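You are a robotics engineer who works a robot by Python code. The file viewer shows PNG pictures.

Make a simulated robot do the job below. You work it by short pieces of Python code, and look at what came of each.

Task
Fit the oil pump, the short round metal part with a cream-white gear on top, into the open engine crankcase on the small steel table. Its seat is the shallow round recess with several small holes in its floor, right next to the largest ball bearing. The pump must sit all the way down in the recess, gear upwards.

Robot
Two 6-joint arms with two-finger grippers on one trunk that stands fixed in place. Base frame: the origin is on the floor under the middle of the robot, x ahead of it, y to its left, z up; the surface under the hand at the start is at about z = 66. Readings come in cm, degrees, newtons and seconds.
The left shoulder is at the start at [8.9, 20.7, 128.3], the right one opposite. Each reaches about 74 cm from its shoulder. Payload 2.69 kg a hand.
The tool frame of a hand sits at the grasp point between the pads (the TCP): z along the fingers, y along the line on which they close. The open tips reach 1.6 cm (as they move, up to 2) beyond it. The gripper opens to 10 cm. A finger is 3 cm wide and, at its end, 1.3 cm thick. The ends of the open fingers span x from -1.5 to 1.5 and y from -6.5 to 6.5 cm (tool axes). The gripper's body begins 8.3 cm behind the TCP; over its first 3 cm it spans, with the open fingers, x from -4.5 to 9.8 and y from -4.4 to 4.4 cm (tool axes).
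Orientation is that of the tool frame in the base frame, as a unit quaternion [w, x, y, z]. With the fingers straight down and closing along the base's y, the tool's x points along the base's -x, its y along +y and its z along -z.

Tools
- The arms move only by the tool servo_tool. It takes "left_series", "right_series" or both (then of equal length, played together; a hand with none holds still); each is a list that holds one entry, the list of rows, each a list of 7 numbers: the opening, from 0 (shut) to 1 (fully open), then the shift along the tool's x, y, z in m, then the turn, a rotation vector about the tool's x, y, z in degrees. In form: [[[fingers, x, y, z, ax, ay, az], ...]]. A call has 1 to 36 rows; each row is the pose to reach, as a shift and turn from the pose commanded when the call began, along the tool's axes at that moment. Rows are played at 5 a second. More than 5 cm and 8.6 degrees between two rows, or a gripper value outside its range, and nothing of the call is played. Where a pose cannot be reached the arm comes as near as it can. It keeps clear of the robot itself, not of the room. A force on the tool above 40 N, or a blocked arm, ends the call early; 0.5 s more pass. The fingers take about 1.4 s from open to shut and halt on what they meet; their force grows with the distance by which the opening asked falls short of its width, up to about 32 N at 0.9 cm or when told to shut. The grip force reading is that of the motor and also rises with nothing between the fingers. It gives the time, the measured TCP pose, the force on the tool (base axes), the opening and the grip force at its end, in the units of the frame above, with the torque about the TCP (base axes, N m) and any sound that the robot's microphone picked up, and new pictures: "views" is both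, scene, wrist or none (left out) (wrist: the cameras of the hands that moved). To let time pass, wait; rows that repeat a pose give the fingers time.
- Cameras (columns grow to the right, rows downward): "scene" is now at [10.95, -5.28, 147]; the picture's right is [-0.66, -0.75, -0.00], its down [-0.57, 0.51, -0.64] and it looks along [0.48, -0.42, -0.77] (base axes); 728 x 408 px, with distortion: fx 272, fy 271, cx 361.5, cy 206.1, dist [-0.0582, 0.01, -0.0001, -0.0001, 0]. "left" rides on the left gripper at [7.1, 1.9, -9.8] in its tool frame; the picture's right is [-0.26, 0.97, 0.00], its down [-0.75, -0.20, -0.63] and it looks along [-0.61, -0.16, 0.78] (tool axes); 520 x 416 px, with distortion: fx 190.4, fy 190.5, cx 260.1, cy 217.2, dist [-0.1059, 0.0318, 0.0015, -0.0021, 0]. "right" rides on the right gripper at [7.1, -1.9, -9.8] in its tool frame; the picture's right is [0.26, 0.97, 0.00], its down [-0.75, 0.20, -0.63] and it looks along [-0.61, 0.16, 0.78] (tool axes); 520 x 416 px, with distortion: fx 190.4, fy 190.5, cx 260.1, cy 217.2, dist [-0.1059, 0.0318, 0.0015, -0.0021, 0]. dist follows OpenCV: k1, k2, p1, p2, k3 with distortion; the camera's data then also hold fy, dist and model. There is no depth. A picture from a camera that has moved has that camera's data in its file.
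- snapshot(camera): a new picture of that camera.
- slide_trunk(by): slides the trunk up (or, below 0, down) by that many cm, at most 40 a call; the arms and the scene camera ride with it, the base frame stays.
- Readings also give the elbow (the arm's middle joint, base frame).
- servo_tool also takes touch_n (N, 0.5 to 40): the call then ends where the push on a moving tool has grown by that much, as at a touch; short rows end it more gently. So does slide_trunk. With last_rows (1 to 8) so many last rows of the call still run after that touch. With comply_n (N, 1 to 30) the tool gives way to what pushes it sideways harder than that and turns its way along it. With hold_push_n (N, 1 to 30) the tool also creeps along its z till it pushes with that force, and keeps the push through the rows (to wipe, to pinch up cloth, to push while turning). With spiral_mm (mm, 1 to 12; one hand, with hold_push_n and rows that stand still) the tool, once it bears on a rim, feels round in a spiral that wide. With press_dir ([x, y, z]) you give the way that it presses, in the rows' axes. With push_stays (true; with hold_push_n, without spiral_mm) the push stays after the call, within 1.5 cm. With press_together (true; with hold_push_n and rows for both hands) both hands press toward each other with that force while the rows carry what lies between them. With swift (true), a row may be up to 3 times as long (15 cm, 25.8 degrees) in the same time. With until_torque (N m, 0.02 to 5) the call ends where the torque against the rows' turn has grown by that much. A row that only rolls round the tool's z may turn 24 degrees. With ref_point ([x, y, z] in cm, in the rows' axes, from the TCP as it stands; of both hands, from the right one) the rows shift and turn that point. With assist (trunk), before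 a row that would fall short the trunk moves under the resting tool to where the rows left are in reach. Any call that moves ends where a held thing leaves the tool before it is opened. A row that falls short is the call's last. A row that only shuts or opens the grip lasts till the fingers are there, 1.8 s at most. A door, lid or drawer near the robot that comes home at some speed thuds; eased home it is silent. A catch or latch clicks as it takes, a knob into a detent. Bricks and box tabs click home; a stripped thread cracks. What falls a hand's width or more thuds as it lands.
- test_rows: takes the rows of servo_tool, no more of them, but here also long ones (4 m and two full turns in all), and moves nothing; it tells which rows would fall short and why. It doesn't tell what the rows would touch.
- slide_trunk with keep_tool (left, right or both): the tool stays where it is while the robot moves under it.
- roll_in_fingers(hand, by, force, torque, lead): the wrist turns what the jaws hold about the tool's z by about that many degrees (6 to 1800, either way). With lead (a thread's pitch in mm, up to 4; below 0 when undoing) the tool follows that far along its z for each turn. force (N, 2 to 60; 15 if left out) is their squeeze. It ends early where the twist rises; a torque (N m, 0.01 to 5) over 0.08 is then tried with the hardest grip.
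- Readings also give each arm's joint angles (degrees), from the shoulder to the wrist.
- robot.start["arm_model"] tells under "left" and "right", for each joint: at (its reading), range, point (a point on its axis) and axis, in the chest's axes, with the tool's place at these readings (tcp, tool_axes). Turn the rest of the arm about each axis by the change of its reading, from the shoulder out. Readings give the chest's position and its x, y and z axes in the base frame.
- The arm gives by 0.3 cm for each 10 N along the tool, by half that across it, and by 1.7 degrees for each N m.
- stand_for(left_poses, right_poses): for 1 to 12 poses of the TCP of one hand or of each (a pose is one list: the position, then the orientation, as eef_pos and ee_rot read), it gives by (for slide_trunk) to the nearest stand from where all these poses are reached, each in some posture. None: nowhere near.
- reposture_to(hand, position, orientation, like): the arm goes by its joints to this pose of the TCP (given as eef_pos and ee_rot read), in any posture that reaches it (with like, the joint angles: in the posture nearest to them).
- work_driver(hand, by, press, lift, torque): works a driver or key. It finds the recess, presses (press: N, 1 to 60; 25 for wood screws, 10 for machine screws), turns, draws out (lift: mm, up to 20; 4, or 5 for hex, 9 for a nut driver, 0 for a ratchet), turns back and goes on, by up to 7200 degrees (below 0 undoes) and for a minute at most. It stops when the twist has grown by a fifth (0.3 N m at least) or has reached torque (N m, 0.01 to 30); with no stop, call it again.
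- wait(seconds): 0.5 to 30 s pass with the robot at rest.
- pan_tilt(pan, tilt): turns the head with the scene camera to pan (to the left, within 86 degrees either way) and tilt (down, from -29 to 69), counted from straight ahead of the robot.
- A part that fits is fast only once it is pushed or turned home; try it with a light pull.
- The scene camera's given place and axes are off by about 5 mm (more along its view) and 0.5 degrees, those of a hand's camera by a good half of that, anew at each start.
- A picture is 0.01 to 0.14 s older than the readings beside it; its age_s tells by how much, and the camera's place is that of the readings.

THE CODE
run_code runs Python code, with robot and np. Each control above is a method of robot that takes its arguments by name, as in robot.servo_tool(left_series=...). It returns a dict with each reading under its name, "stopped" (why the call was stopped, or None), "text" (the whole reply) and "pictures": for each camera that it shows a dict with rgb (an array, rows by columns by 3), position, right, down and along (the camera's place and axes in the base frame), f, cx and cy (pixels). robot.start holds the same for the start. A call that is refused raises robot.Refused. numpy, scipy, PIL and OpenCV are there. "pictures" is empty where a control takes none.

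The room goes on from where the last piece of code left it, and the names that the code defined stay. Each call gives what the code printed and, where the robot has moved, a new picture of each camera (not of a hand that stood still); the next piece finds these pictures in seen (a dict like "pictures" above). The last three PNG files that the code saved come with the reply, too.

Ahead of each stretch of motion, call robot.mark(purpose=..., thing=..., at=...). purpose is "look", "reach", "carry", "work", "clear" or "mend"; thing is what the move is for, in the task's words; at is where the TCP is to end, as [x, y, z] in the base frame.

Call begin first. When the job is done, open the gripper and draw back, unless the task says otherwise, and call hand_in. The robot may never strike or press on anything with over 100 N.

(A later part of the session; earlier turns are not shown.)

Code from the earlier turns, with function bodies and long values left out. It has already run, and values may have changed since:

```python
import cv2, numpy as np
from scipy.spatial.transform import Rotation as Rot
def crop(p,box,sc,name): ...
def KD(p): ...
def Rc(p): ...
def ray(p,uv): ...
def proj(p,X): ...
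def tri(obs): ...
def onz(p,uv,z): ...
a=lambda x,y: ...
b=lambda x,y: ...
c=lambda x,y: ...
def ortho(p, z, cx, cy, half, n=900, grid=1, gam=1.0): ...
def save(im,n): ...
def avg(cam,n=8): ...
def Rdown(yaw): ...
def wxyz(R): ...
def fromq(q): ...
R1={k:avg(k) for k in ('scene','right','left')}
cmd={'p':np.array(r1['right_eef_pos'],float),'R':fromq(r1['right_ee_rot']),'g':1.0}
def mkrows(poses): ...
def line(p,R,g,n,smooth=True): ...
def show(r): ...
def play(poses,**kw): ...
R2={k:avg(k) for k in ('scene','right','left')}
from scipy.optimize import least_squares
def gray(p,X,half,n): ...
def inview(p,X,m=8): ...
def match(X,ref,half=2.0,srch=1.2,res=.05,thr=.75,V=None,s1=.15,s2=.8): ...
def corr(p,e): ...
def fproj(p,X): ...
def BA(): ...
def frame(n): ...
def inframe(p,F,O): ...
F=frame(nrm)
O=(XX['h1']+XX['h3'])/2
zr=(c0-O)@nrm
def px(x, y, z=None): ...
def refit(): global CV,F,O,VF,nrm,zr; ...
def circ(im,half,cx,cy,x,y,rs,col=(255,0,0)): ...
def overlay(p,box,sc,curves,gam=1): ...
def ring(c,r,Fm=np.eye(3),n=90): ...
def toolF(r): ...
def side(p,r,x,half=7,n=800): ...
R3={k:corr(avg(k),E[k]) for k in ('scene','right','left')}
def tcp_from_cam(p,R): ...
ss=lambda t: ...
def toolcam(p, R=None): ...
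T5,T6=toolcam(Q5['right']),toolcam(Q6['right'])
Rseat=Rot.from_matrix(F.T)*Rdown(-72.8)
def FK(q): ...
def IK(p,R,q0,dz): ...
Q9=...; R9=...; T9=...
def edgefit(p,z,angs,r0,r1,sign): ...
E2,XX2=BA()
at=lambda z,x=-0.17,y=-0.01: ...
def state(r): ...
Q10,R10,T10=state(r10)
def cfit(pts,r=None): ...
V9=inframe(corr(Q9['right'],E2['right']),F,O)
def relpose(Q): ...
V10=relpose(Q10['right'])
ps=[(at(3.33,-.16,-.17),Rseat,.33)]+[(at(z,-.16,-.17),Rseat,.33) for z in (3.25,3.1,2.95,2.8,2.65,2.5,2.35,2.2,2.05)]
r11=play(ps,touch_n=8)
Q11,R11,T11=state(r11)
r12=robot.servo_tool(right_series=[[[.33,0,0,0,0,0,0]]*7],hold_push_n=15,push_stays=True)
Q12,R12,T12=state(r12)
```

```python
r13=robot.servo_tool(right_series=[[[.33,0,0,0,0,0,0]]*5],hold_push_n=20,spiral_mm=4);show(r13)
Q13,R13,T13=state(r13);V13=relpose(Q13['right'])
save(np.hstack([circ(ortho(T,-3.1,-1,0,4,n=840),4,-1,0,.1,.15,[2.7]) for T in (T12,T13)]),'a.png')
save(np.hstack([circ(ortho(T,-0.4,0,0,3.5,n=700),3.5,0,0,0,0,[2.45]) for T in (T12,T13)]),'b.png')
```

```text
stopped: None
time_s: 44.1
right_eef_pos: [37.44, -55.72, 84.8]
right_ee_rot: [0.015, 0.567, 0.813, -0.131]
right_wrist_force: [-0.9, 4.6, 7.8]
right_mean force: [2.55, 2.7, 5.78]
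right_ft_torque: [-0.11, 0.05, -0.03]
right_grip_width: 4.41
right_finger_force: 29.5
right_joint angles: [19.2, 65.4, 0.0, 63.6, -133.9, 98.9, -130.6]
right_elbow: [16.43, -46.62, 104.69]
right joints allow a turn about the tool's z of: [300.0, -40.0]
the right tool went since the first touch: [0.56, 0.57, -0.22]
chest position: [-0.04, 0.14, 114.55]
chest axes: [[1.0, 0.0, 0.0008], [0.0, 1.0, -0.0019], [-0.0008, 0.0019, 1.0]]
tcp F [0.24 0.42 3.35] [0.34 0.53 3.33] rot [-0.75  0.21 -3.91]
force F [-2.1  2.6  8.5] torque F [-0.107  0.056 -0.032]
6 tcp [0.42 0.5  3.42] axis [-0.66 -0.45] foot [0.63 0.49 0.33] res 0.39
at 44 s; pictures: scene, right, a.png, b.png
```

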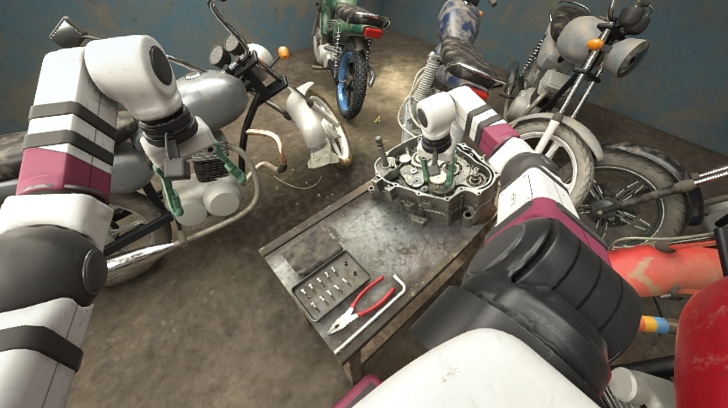

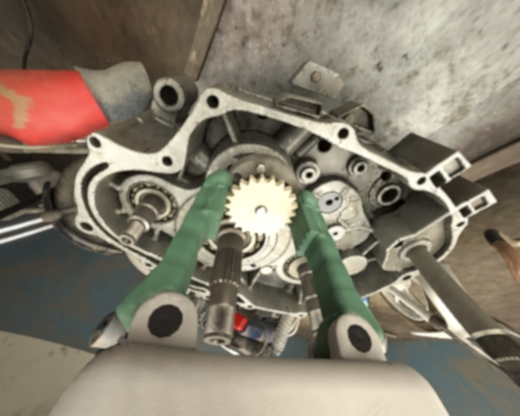

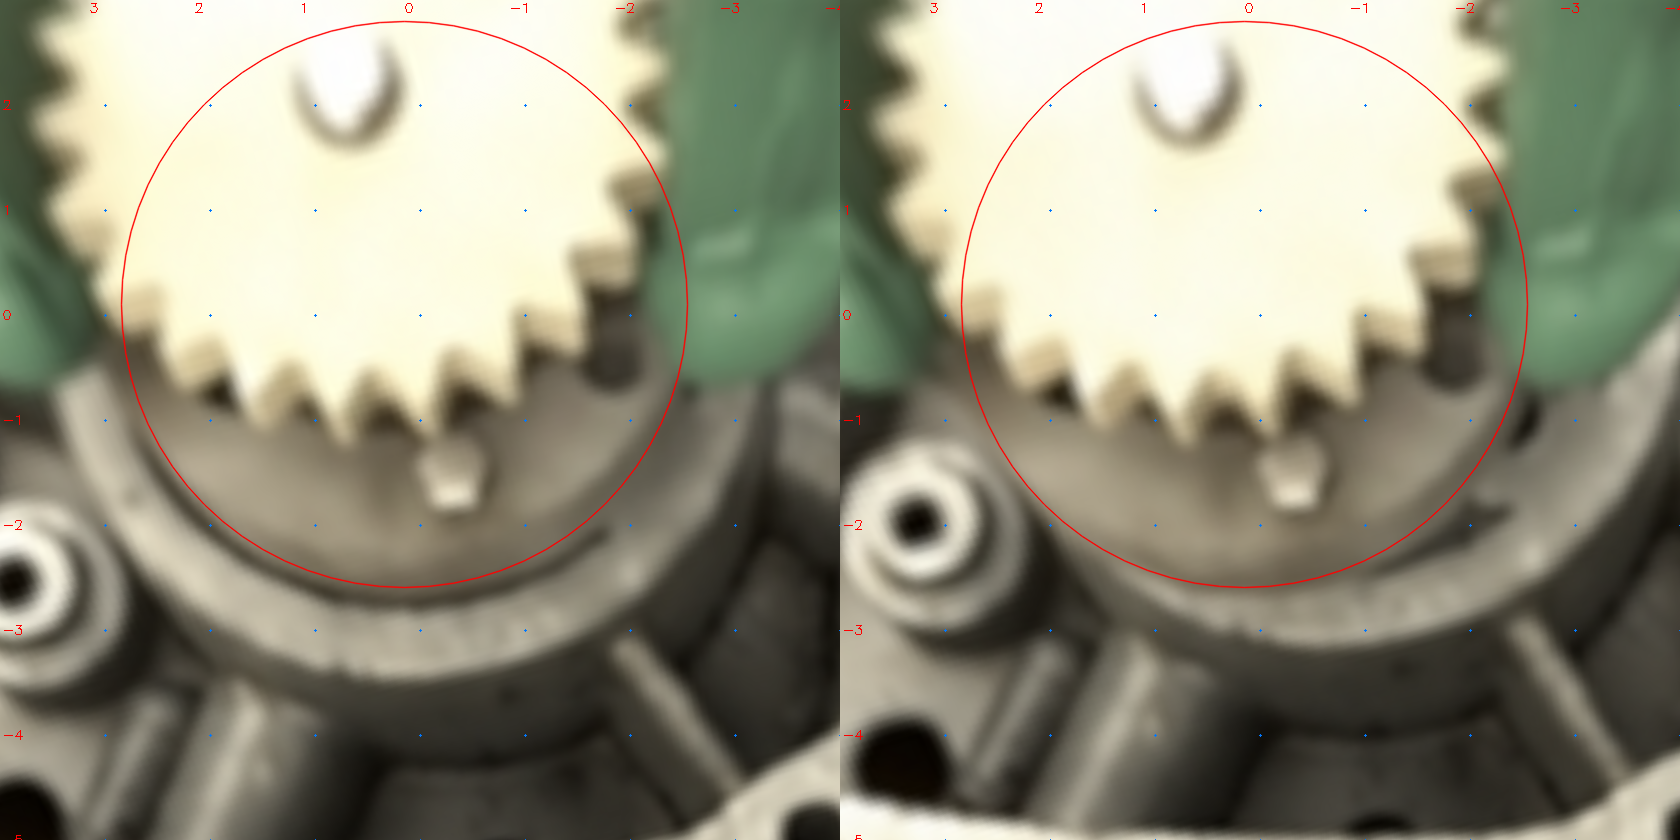

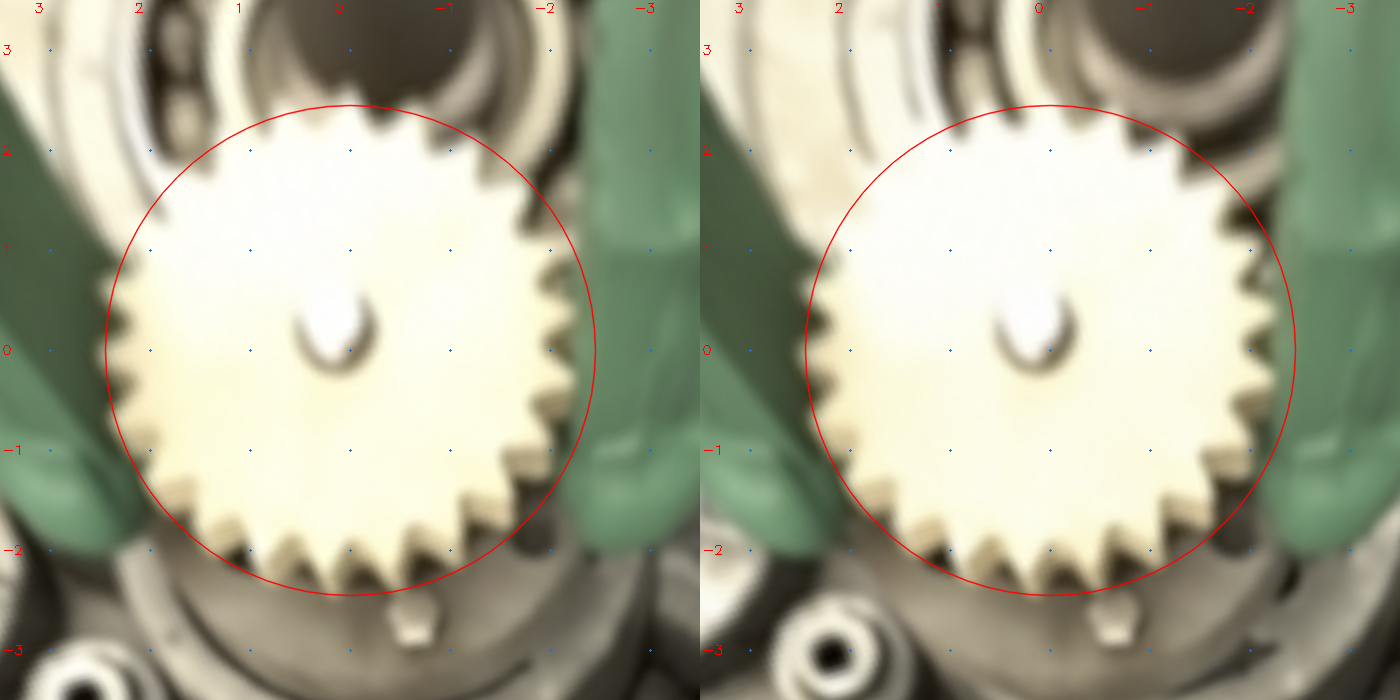

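```python
FOOT=np.array([-.1,.15,3.1])   # foot centre in the tool frame
u=F@Rseat.apply([1,0,0]); w=F@Rseat.apply([0,1,0])   # near direction, lateral direction (seat frame)
C0=F@(at(3.3,-.16,-.17)+Rseat.apply(FOOT)-O)   # commanded foot place that looked concentric, at touch height
print(u,w,C0)
def pose(du,dw,dz,tilt,yaw=0,g=.33):
    R=Rseat*Rot.from_euler('y',-tilt,degrees=True)*Rot.from_euler('z',yaw,degrees=True)
    foot=O+F.T@(C0+du*u+dw*w+[0,0,dz]); return (foot-R.apply(FOOT),R,g)
p_,R_,_=pose(0,0,0,6);print('near edge dz',(F@R_.apply([2.78,0,0]))[2])
Rm=fromq(r13['right_ee_rot']);f=Rm.inv().apply(np.array(r13['right_wrist_force'])+[0,0,1.3])
pm=(np.array(r13['right_eef_pos'])+tcp_from_cam(Q13['right'],Rm))/2
cmd.update(p=pm-Rm.apply(f*[.015,.015,.03]),R=Rm)
robot.mark(purpose='mend',thing='oil pump',at=pose(-.3,0,0,6)[0].round(2).tolist())
ps=[pose(.35,.6,.3,1,-3),pose(.1,.35,.5,3,-2),pose(-.2,.1,.55,5,-.6),pose(-.3,0,.5,6)]
r14=play(ps)
Q14,R14,T14=state(r14);V14=relpose(Q14['right']);print('wanted',F@(cmd['p']-O))
```

```text
[-2.95708050e-01  9.55278362e-01 -1.01419733e-17] [ 9.55278362e-01  2.95708050e-01 -6.57335104e-18] [ 0.01286256 -0.22117163  0.2       ]
near edge dz -0.29058912788407687
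stopped: None
time_s: 45.1
right_eef_pos: [37.02, -56.52, 85.39]
right_ee_rot: [0.057, 0.585, 0.792, -0.165]
right_wrist_force: [0.9, 0.0, -0.9]
right_ft_torque: [0.02, 0.03, -0.01]
right_grip_width: 4.41
right_finger_force: 29.9
right_joint angles: [16.2, 66.8, 0.0, 70.7, -136.5, 98.5, -123.0]
right_elbow: [15.47, -47.26, 104.93]
right joints allow a turn about the tool's z of: [290.0, -50.0]
chest position: [0.04, 0.01, 114.58]
chest axes: [[1.0, -0.0001, -0.0004], [0.0001, 1.0, 0.0008], [0.0004, -0.0008, 1.0]]
tcp F [-0.03 -0.48  3.55] [-0.12 -0.38  3.65] rot [-0.16 -5.68 -0.26]
force F [ 1.   0.2 -0.7] torque F [0.02  0.032 0.   ]
6 tcp [ 0.09 -0.38  3.72] axis [-1.86  5.39] foot [ 0.36 -0.72  0.65] res 0.26
wanted [-0.16694631 -0.1475601   3.77256503]
at 45 s; pictures: scene, right
```

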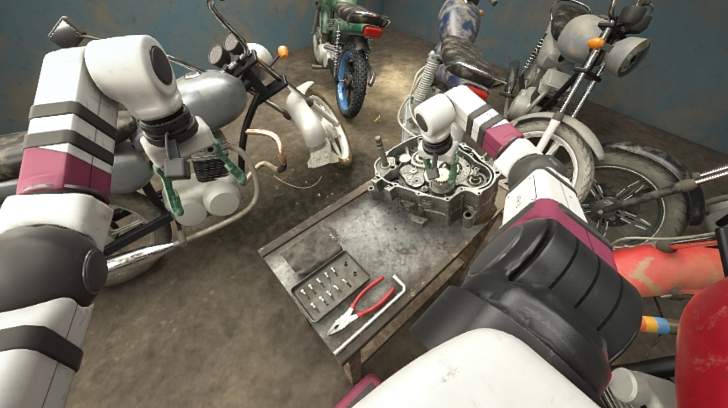

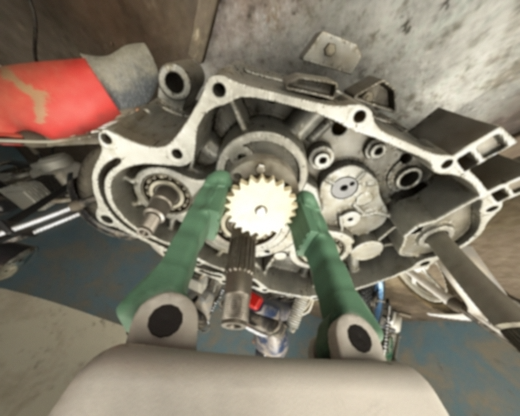

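```python
def relpose(Q):
    V=inframe(corr(Q,E2['right']),F,O);Xs=[];uv=[]
    for k in ('rim1','rim2','rim3','rim4','rim5','rim6','rim8'):
        X=F@(XX2[k]-O);o=match(X,'a',half=.6,srch=.6,res=.025,thr=.8,V={'a':V9,'b':V},s1=.08,s2=.6)
        if 'b' in o:Xs.append(X);uv.append(o['b'])
    s=least_squares(lambda e:np.r_[(fproj(corr(V,e),np.array(Xs))-uv).ravel()/.15,e/[.2,.2,.2,.2,.2,.2]],np.zeros(6),loss='soft_l1')
    Vc=corr(V,s.x);T=toolcam(Q)
    M=Rc(Vc).T@Rc(T);t=Vc['position']-M@T['position'];ft=t+M@[.1,.15,-3.1];d=ft-[.02,-.1,.3]
    print(len(Xs),'foot',ft.round(2),'du,dw,dz',np.round([d@u,d@w,d[2]],2),'lean u,w',np.degrees([M[:,2]@u,M[:,2]@w]).round(2),'res',np.abs(s.fun[:-6]).mean().round(2))
    return Vc
for Q in (Q10,Q11,Q12,Q13,Q14): relpose(Q['right'])
p_,R_,_=pose(-.68,.13,.42,6);cmd.update(p=p_,R=R_)
robot.mark(purpose='work',thing='oil pump',at=pose(0,0,-.4,0)[0].round(2).tolist())
ps=[pose(-.5,.05,.4,6)]+[pose(-.4,0,z,6) for z in (.3,.18,.06,-.06,-.18,-.3,-.42,-.54)]
r15=play(ps,touch_n=5)
Q15,R15,T15=state(r15);V15=relpose(Q15['right'])
save(np.hstack([circ(ortho(T,-3.1,-1,0,4,n=840),4,-1,0,.1,.15,[2.7]) for T in (T14,T15)]),'a.png')
```

```text
7 foot [0.   0.08 0.31] du,dw,dz [0.18 0.04 0.01] lean u,w [ 0.18 -0.25] res 0.44
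7 foot [ 0.03 -0.1   0.3 ] du,dw,dz [-0.01  0.01  0.  ] lean u,w [ 0.22 -0.39] res 0.65
7 foot [ 0.01 -0.11  0.3 ] du,dw,dz [-0.   -0.01 -0.  ] lean u,w [ 0.55 -0.27] res 0.54
6 foot [0.63 0.49 0.33] du,dw,dz [0.38 0.76 0.03] lean u,w [-0.23 -0.76] res 0.39
6 foot [ 0.36 -0.72  0.65] du,dw,dz [-0.69  0.14  0.35] lean u,w [ 5.7  -0.18] res 0.26
stopped: stopped in row 6 (right hand): the force on the tool changed by as much as was asked; the commanded pose now lies on the row's line, as far along as the tool got
time_s: 46.8
right_eef_pos: [36.88, -56.29, 85.19]
right_ee_rot: [0.056, 0.585, 0.792, -0.165]
right_wrist_force: [-0.3, 0.7, 0.0]
right_ft_torque: [0.06, 0.04, 0.02]
right_grip_width: 4.41
right_finger_force: 29.5
right_joint angles: [15.7, 66.7, 0.0, 71.2, -136.2, 98.4, -122.6]
right_elbow: [15.05, -47.29, 104.5]
right joints allow a turn about the tool's z of: [290.0, -50.0]
chest position: [-0.01, 0.04, 114.56]
chest axes: [[1.0, 0.0001, -0.0002], [-0.0001, 1.0, 0.0], [0.0002, 0.0, 1.0]]
stopped in row 6 (right hand): the force on the tool changed by as much as was asked; the commanded pose now lies on the row's line, as far along as the tool got
tcp F [-0.13 -0.24  3.38] [-0.24 -0.11  3.5 ] rot [-0.09 -5.59 -0.27]
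force F [-0.3  0.7  0.1] torque F [0.056 0.034 0.037]
7 foot [ 0.17 -0.44  0.5 ] du,dw,dz [-0.37  0.05  0.2 ] lean u,w [ 5.48 -0.06] res 0.68
at 47 s; pictures: scene, a.png
```

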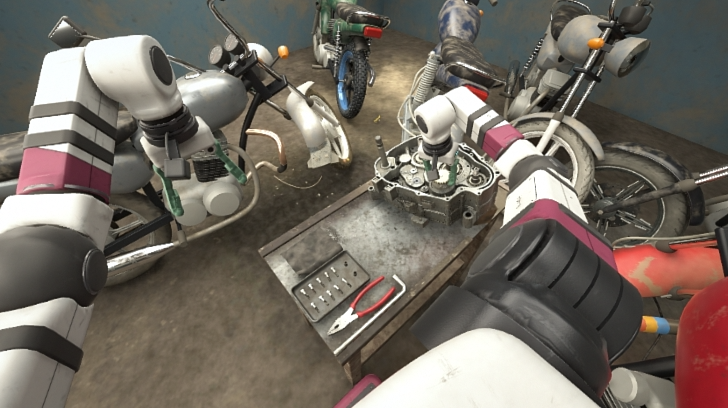

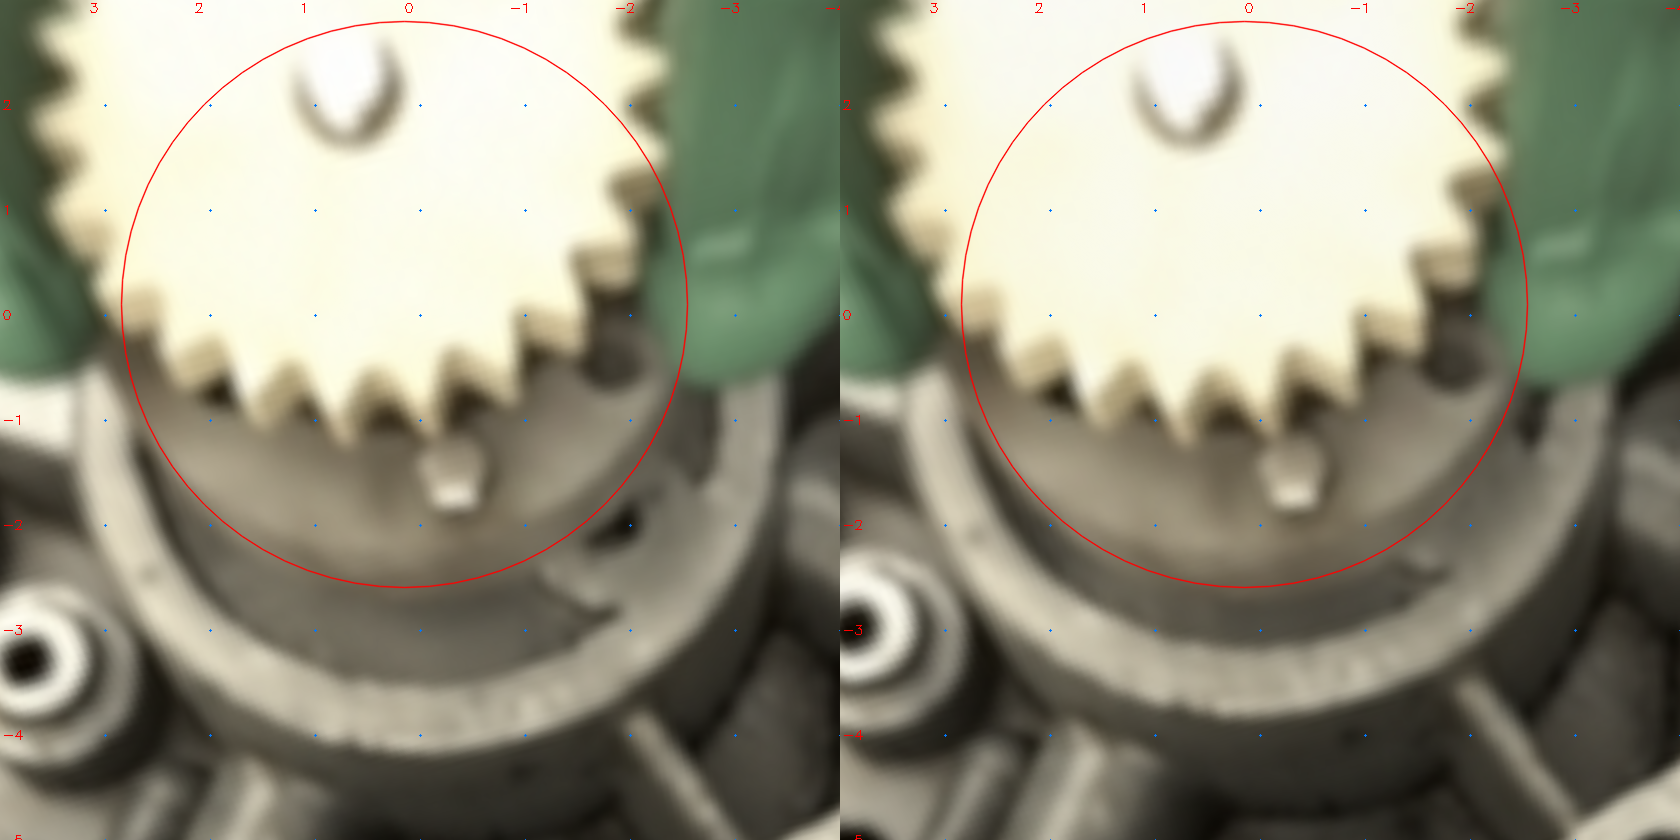

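```python
sn=robot.snapshot(camera='right');print(sn.keys(),sn['text'])
QQ={'9':Q9,'10':Q10,'11':Q11,'12':Q12,'13':Q13,'14':Q14,'15':Q15}
VV={k:relpose(Q['right']) for k,Q in QQ.items()}
save(np.hstack([ortho(VV[k],zr+.1,3,0,13,n=900,grid=2) for k in ('12','15')]),'a.png')
save(np.hstack([ortho(VV[k],.1,0,1,4,n=600,grid=1,gam=.8) for k in ('9','14','15')]),'b.png')
L15=corr(avg('left'),E2['left'])
save(np.hstack([overlay(R12['scene'],(418,160,462,204),20,[],gam=.7),overlay(R15['scene'],(418,160,462,204),20,[],gam=.7)]),'c.png')
print(proj(L15,O))
```

```text
dict_keys(['stopped', 'text', 'taken', 'pictures']) taken
7 foot [0.21 0.01 5.01] du,dw,dz [0.05 0.22 4.71] lean u,w [-0.16 -0.13] res 0.0
7 foot [0.   0.08 0.31] du,dw,dz [0.18 0.04 0.01] lean u,w [ 0.18 -0.25] res 0.44
7 foot [ 0.03 -0.1   0.3 ] du,dw,dz [-0.01  0.01  0.  ] lean u,w [ 0.22 -0.39] res 0.65
7 foot [ 0.01 -0.11  0.3 ] du,dw,dz [-0.   -0.01 -0.  ] lean u,w [ 0.55 -0.27] res 0.54
6 foot [0.63 0.49 0.33] du,dw,dz [0.38 0.76 0.03] lean u,w [-0.23 -0.76] res 0.39
6 foot [ 0.36 -0.72  0.65] du,dw,dz [-0.69  0.14  0.35] lean u,w [ 5.7  -0.18] res 0.26
7 foot [ 0.17 -0.44  0.5 ] du,dw,dz [-0.37  0.05  0.2 ] lean u,w [ 5.48 -0.06] res 0.68
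[[-175.54449288   91.17857038]]
at 47 s; pictures: a.png, b.png, c.png
```

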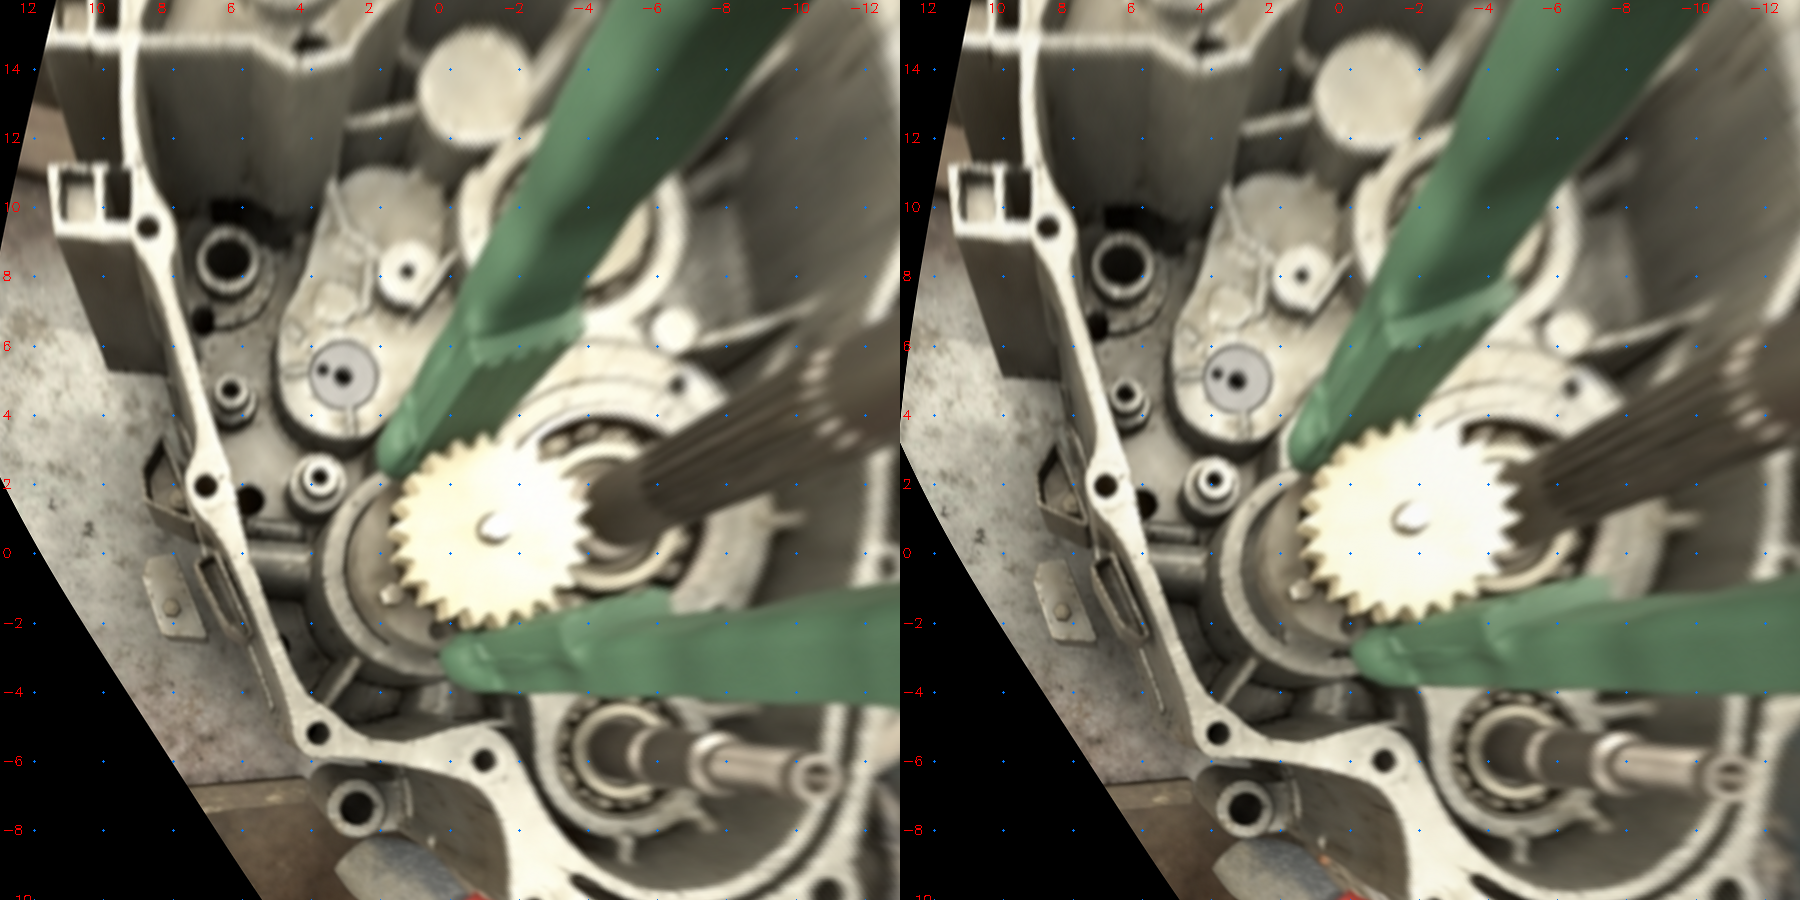

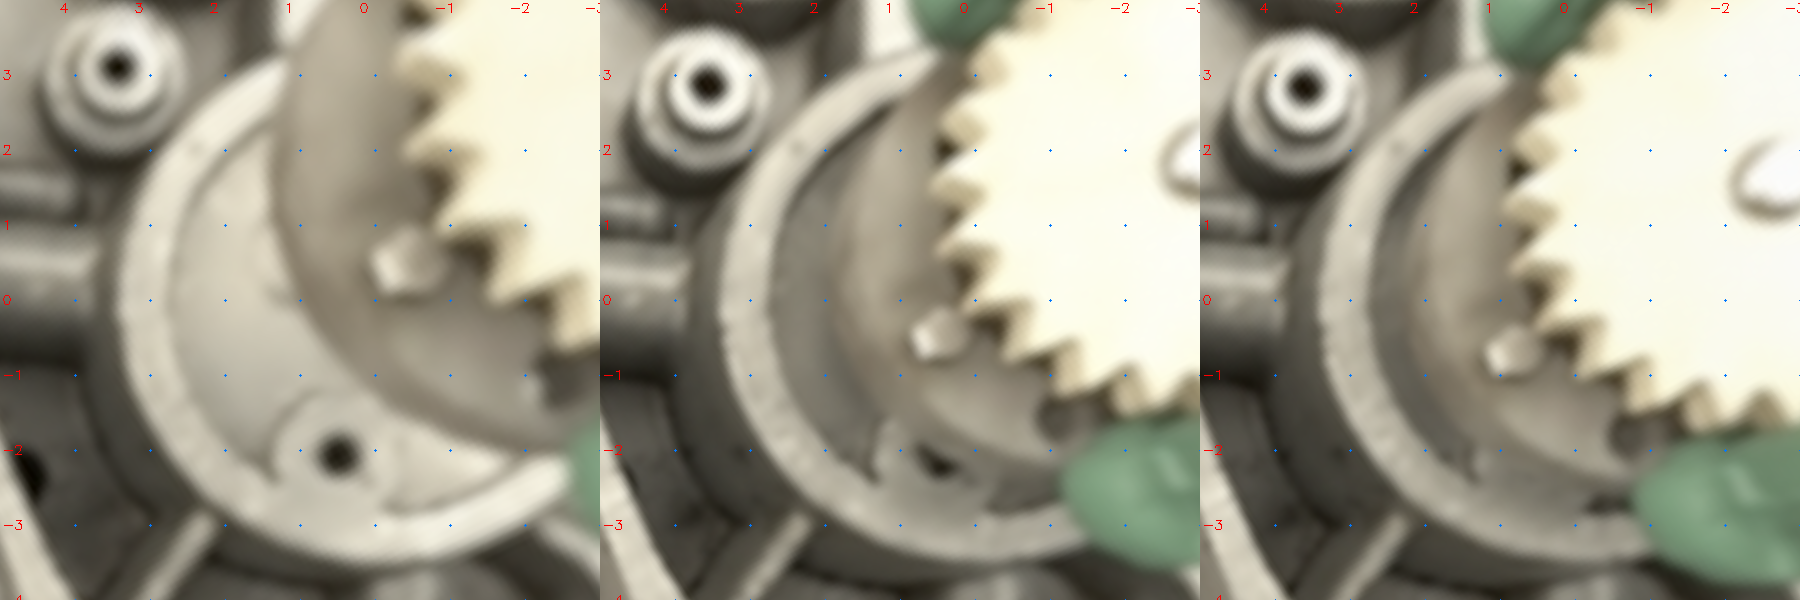

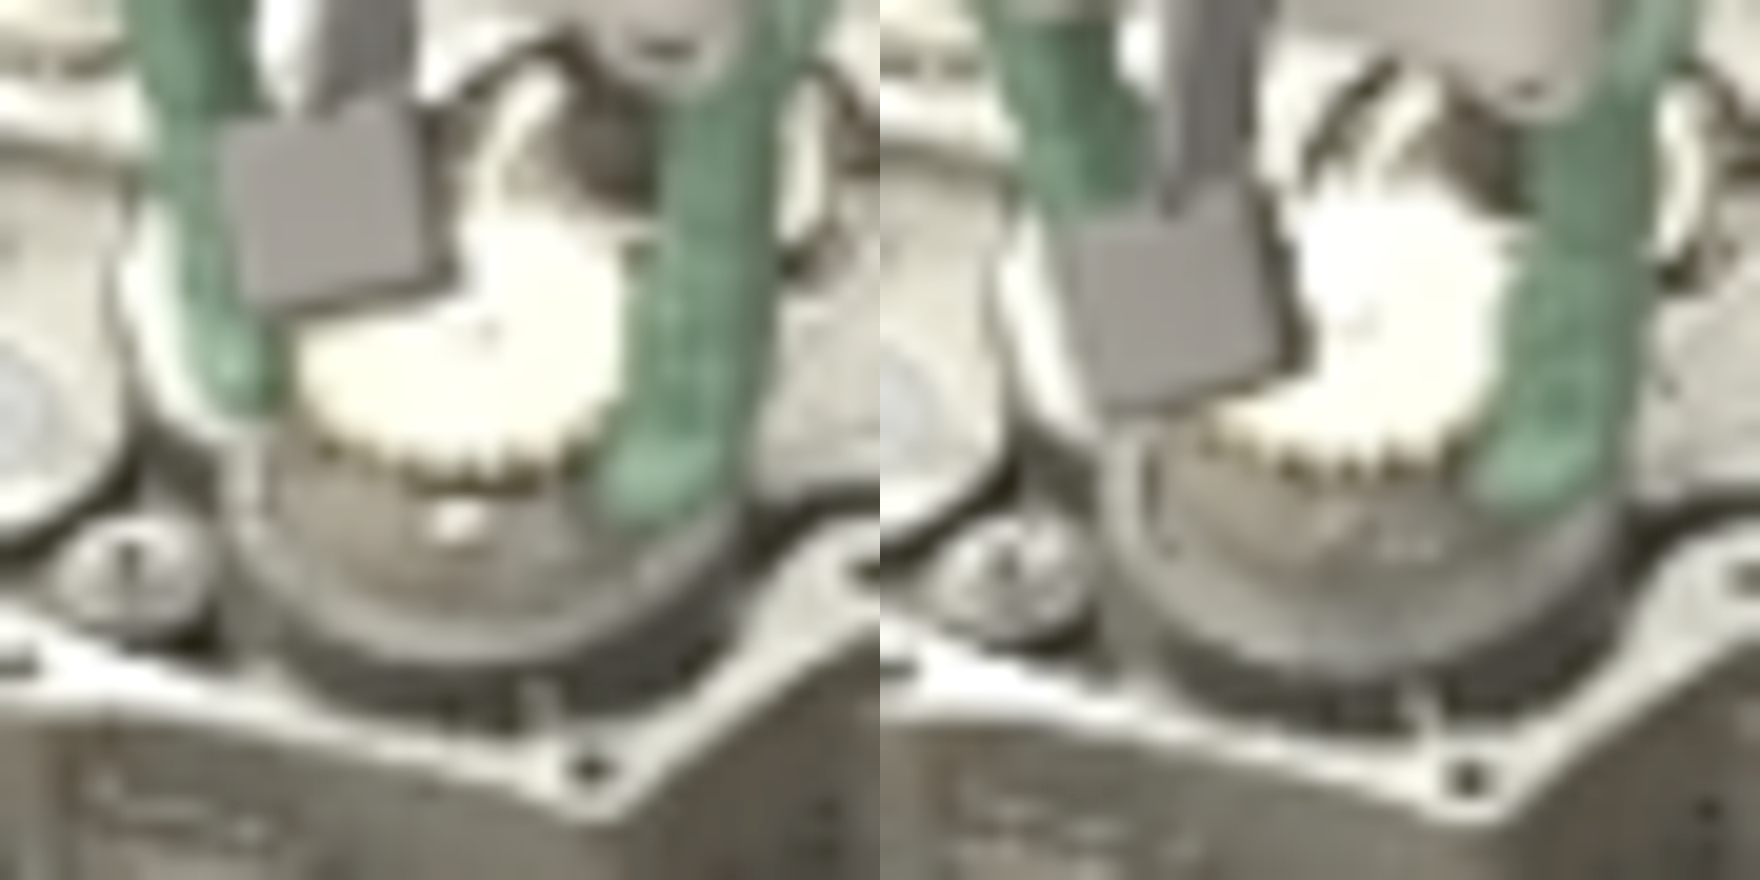

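```python
def enh(p,box,sc,lo=40,hi=190):
    x=p.get('rgbf',p['rgb']).astype(np.float32)[box[1]:box[3],box[0]:box[2]]
    x=cv2.resize(x,None,fx=sc,fy=sc,interpolation=cv2.INTER_LANCZOS4)
    return np.clip((x-lo)/(hi-lo)*255,0,255).astype(np.uint8)
save(np.hstack([enh(R1['left'],(36,62,96,122),14),enh(R2['left'],(36,62,96,122),14)]),'a.png')
save(np.hstack([enh(R3['left'],(0,5,60,70),14),enh(R3['right'],(90,70,220,200),7,30,170)]),'b.png')
save(np.hstack([enh(R2['scene'],(368,214,398,244),20),enh(R3['scene'],(391,228,421,258),20),enh(R1['right'],(221,164,261,204),15)]),'c.png')
```

```text
at 47 s; pictures: a.png, b.png, c.png
```

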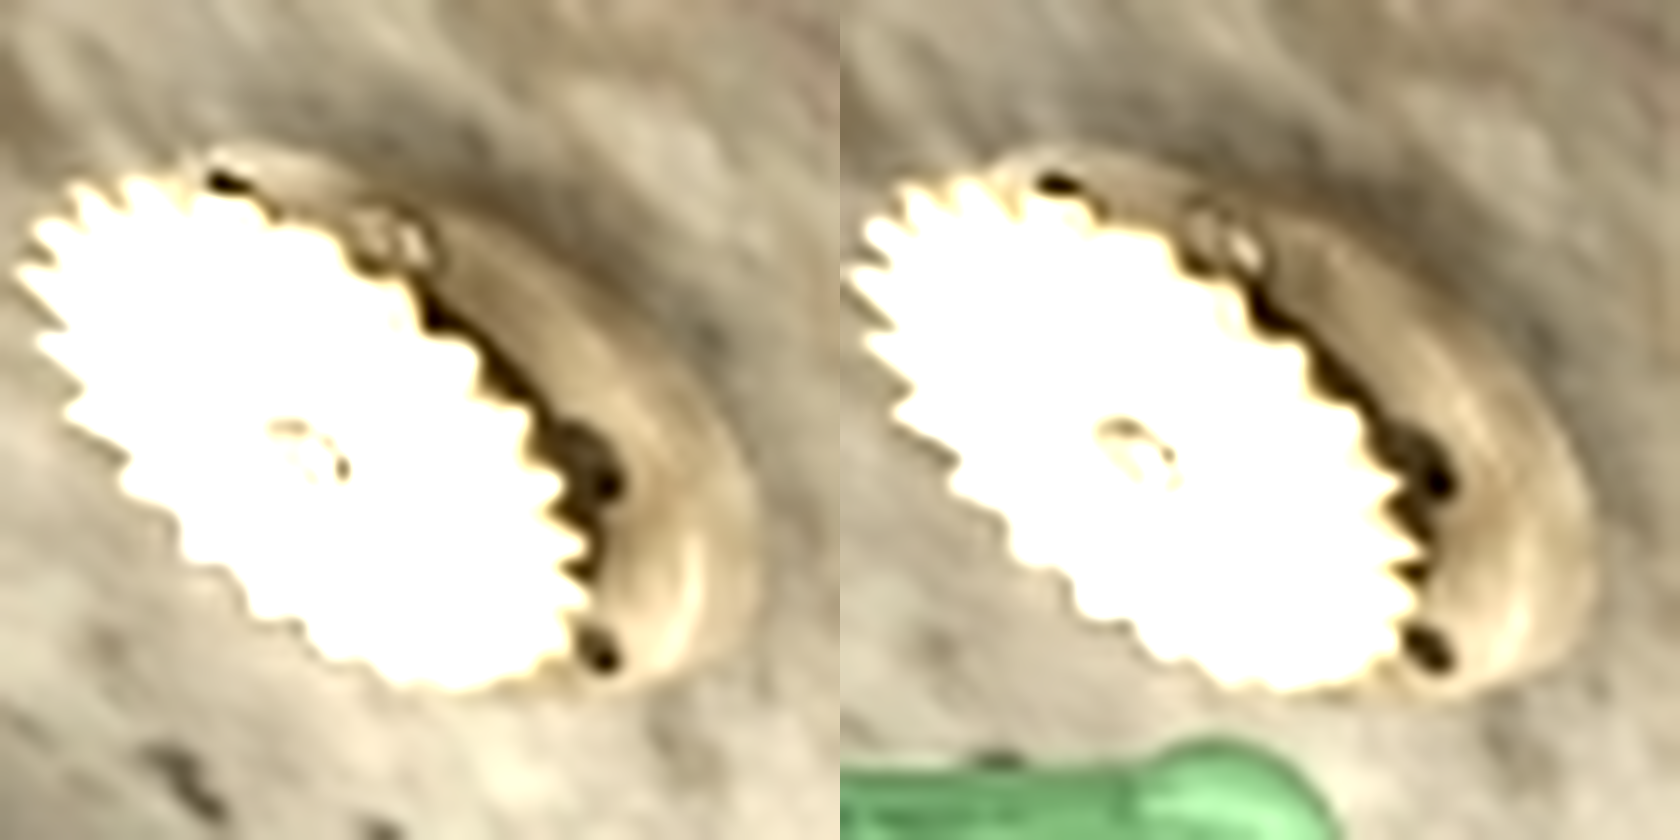

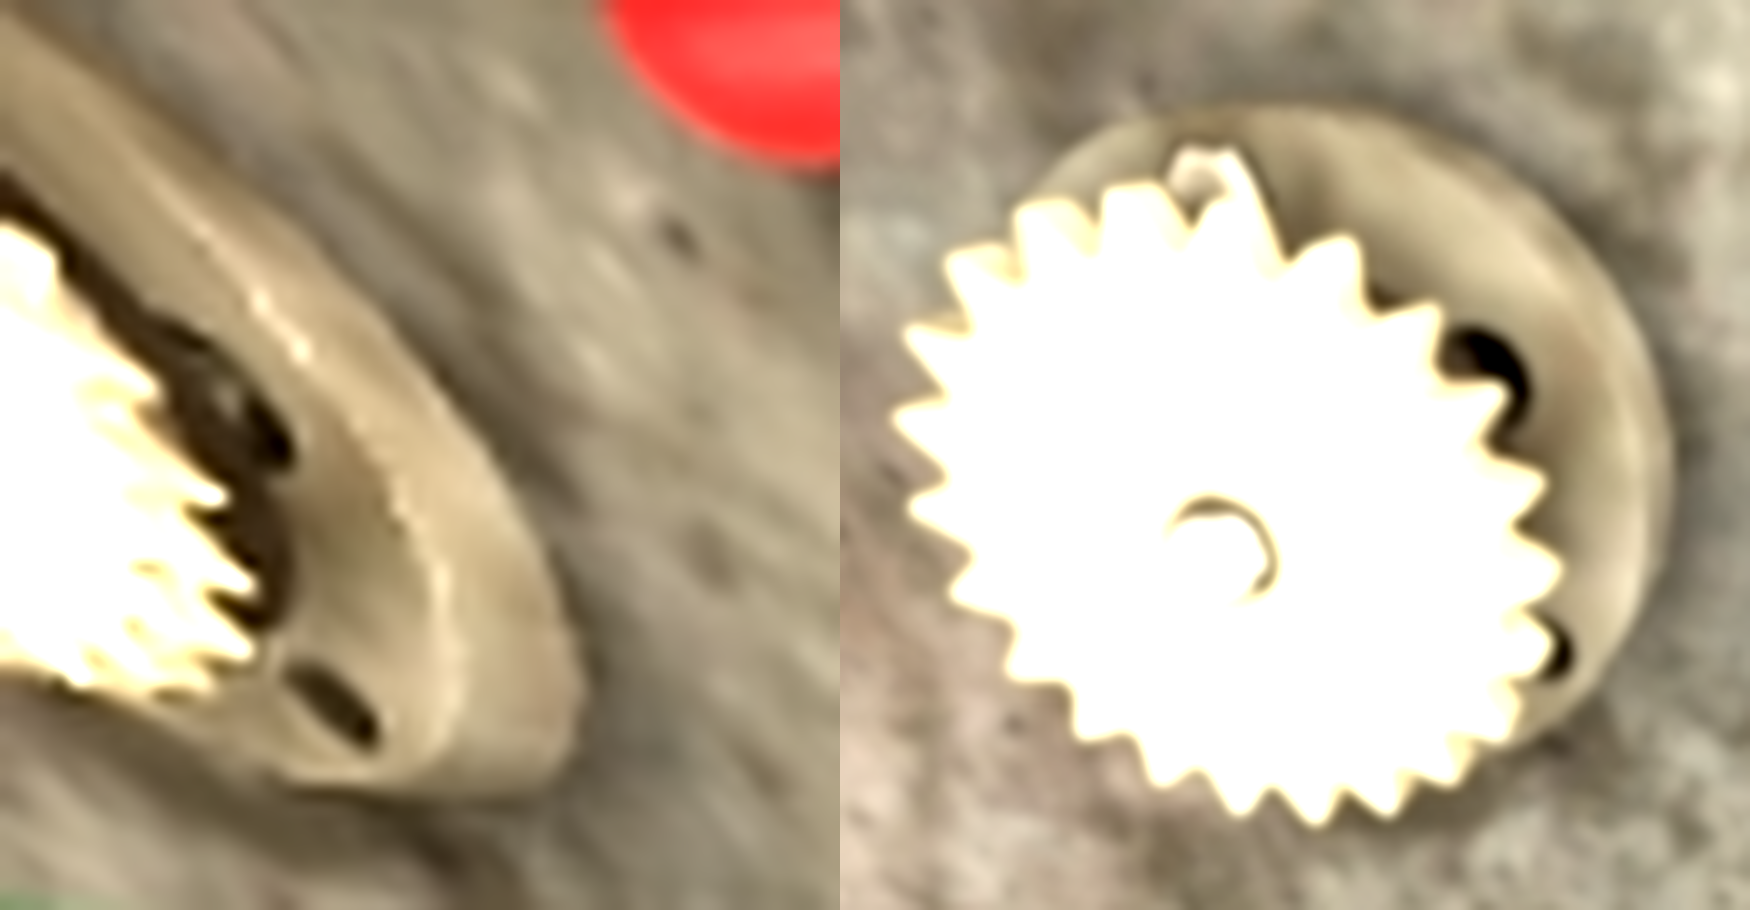

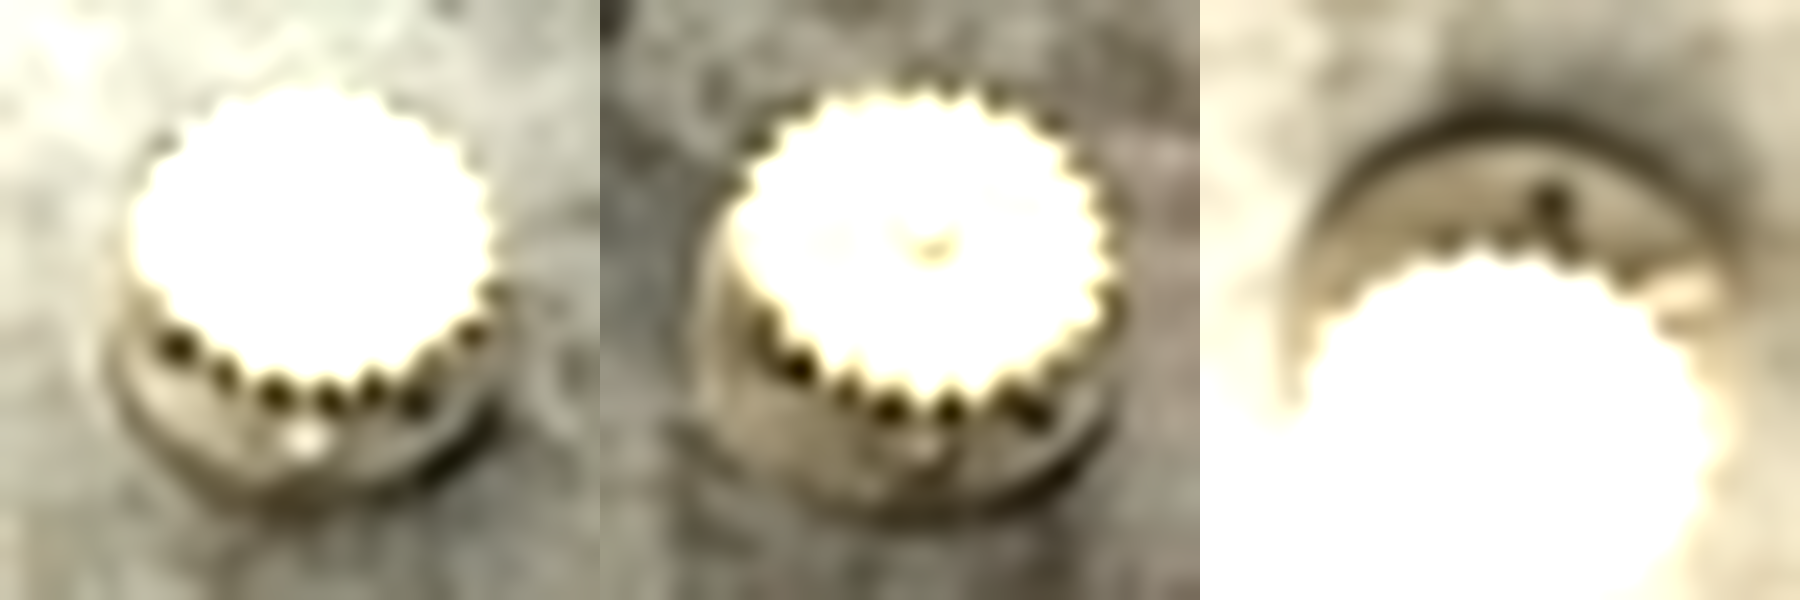

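```python
def cop(rs):
    R=fromq(rs[-1]['right_ee_rot'])
    f=R.inv().apply(np.mean([r.get('right_mean force',r['right_wrist_force']) for r in rs],0)+[0,0,1.2]);tq=R.inv().apply(np.mean([r['right_ft_torque'] for r in rs],0))*100
    z=3.1; y=(tq[0]+z*f[1])/f[2]; x=(z*f[0]-tq[1])/f[2]
    print('f tool',f.round(1),'tq Ncm',tq.round(1),'cop u,w',np.round([x-FOOT[0],y-FOOT[1]],2))
r16=robot.servo_tool(right_series=[[[.33,0,0,0,0,0,0]]*5],hold_push_n=10,push_stays=True);show(r16)
rs=[robot.wait(seconds=.5) for _ in range(3)]
for r in rs:print(r['right_wrist_force'],r.get('right_mean force'),r['right_ft_torque'])
cop(rs)
Q16,R16,T16=state(rs[-1]);V16=relpose(Q16['right'])
save(np.hstack([circ(ortho(T,-0.4,0,0,3.7,n=600),3.7,0,0,0,0,[2.45]) for T in (T9,T15,T16)]),'b.png')
```

```text
stopped: None
time_s: 47.9
right_eef_pos: [36.89, -56.28, 85.16]
right_ee_rot: [0.054, 0.585, 0.792, -0.167]
right_wrist_force: [0.1, 1.8, 7.6]
right_mean force: [0.73, 1.05, 5.26]
right_still pressing with: 10
right_ft_torque: [0.14, 0.19, -0.02]
right_grip_width: 4.41
right_finger_force: 29.1
right_joint angles: [16.1, 66.4, 0.0, 70.4, -136.8, 98.4, -123.1]
right_elbow: [15.48, -47.04, 104.56]
right joints allow a turn about the tool's z of: [290.0, -50.0]
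chest position: [-0.01, 0.16, 114.55]
chest axes: [[1.0, 0.0001, 0.0005], [-0.0001, 1.0, -0.0014], [-0.0005, 0.0014, 1.0]]
[0.8, 2.6, 6.4] [0.39, 1.65, 7.27] [0.14, 0.18, -0.09]
[1.1, 2.7, 7.0] [0.36, 2.19, 7.18] [0.21, 0.19, -0.07]
[1.6, 1.7, 6.8] [0.54, 2.55, 7.41] [0.15, 0.16, -0.04]
f tool [-0.6 -0.7 -8.7] tq Ncm [12.8 21.7 -1.3] cop u,w [ 2.78 -1.36]
tcp F [-0.12 -0.16  3.38] [-0.24 -0.09  3.46] rot [ 0.05 -5.39 -0.21]
force F [0.6 0.  7.2] torque F [0.149 0.165 0.02 ]
7 foot [ 0.19 -0.43  0.48] du,dw,dz [-0.36  0.06  0.18] lean u,w [5.34 0.09] res 0.61
at 49 s; pictures: scene, b.png
```

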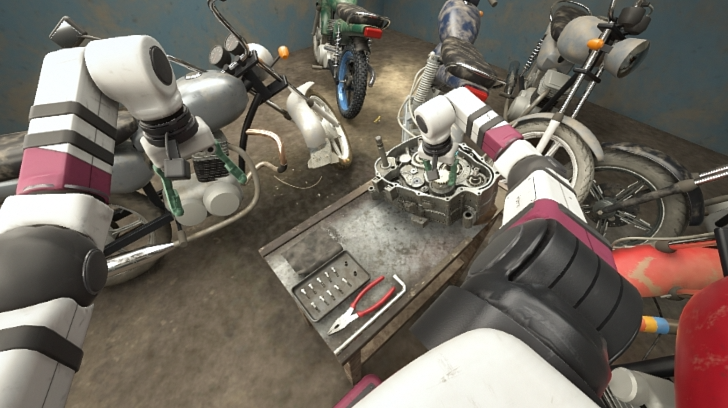

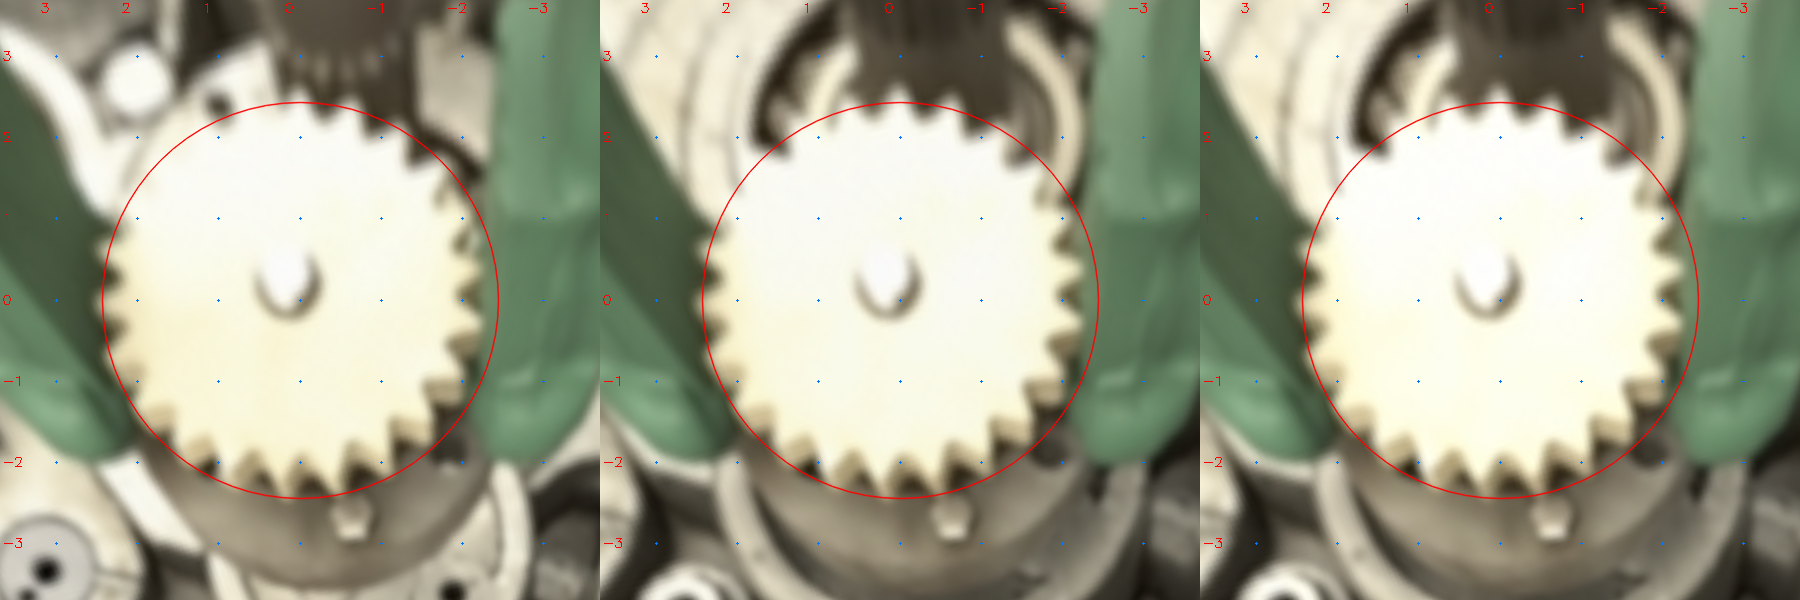

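```python
def pose2(du,dw,dz,tilt,az,yaw=0,g=.33):
    a=np.radians(az)
    R=Rseat*Rot.from_rotvec(np.radians(tilt)*np.array([np.sin(a),-np.cos(a),0]))*Rot.from_euler('z',yaw,degrees=True)
    foot=O+F.T@(C0+du*u+dw*w+[0,0,dz]); return (foot-R.apply(FOOT),R,g)
print((F@pose2(0,0,0,6,90)[1].apply([0,2.8,0]))[2])
p_,R_,_=pose2(-.38,.04,.2,5.8,0);cmd.update(p=p_,R=R_)
ps=[pose2(-.38+.08*t,.04-.24*t,.2-.1*t,6,35*t) for t in (.25,.5,.75,1,1,1,1)]
r17=play(ps,hold_push_n=10,push_stays=True);cmd.update(p=ps[-1][0],R=ps[-1][1])
rs=[robot.wait(seconds=.5) for _ in range(2)];cop([r17]+rs)
Q17,R17,T17=state(rs[-1]);V17=relpose(Q17['right'])
save(np.hstack([circ(ortho(T,-3.1,-1,0,4,n=840),4,-1,0,.1,.15,[2.7]) for T in (T16,T17)]),'a.png')
```

```text
-0.2926796971494298
stopped: None
time_s: 51.0
right_eef_pos: [37.01, -56.27, 84.97]
right_ee_rot: [0.039, 0.586, 0.789, -0.181]
right_wrist_force: [3.2, 0.6, 7.0]
right_mean force: [2.94, 1.64, 7.32]
right_still pressing with: 10
right_ft_torque: [-0.01, -0.3, 0.06]
right_grip_width: 4.41
right_finger_force: 29.5
right_joint angles: [18.3, 64.8, 0.0, 68.6, -139.9, 101.0, -124.4]
right_elbow: [16.36, -46.29, 104.31]
right joints allow a turn about the tool's z of: [290.0, -40.0]
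chest position: [0.03, 0.18, 114.55]
chest axes: [[1.0, 0.0003, 0.0001], [-0.0003, 1.0, -0.0016], [-0.0001, 0.0016, 1.0]]
f tool [-2.   1.1 -9.8] tq Ncm [-29.6  -6.6   4.3] cop u,w [0.05 2.52]
tcp F [-0.1  -0.18  3.29] [-0.1  -0.03  3.3 ] rot [ 2.57 -5.13 -0.27]
force F [2.2 0.6 9.2] torque F [ 0.062 -0.284 -0.01 ]
7 foot [ 0.16 -0.42  0.42] du,dw,dz [-0.34  0.04  0.12] lean u,w [5.17 2.49] res 0.34
at 52 s; pictures: scene, a.png
```

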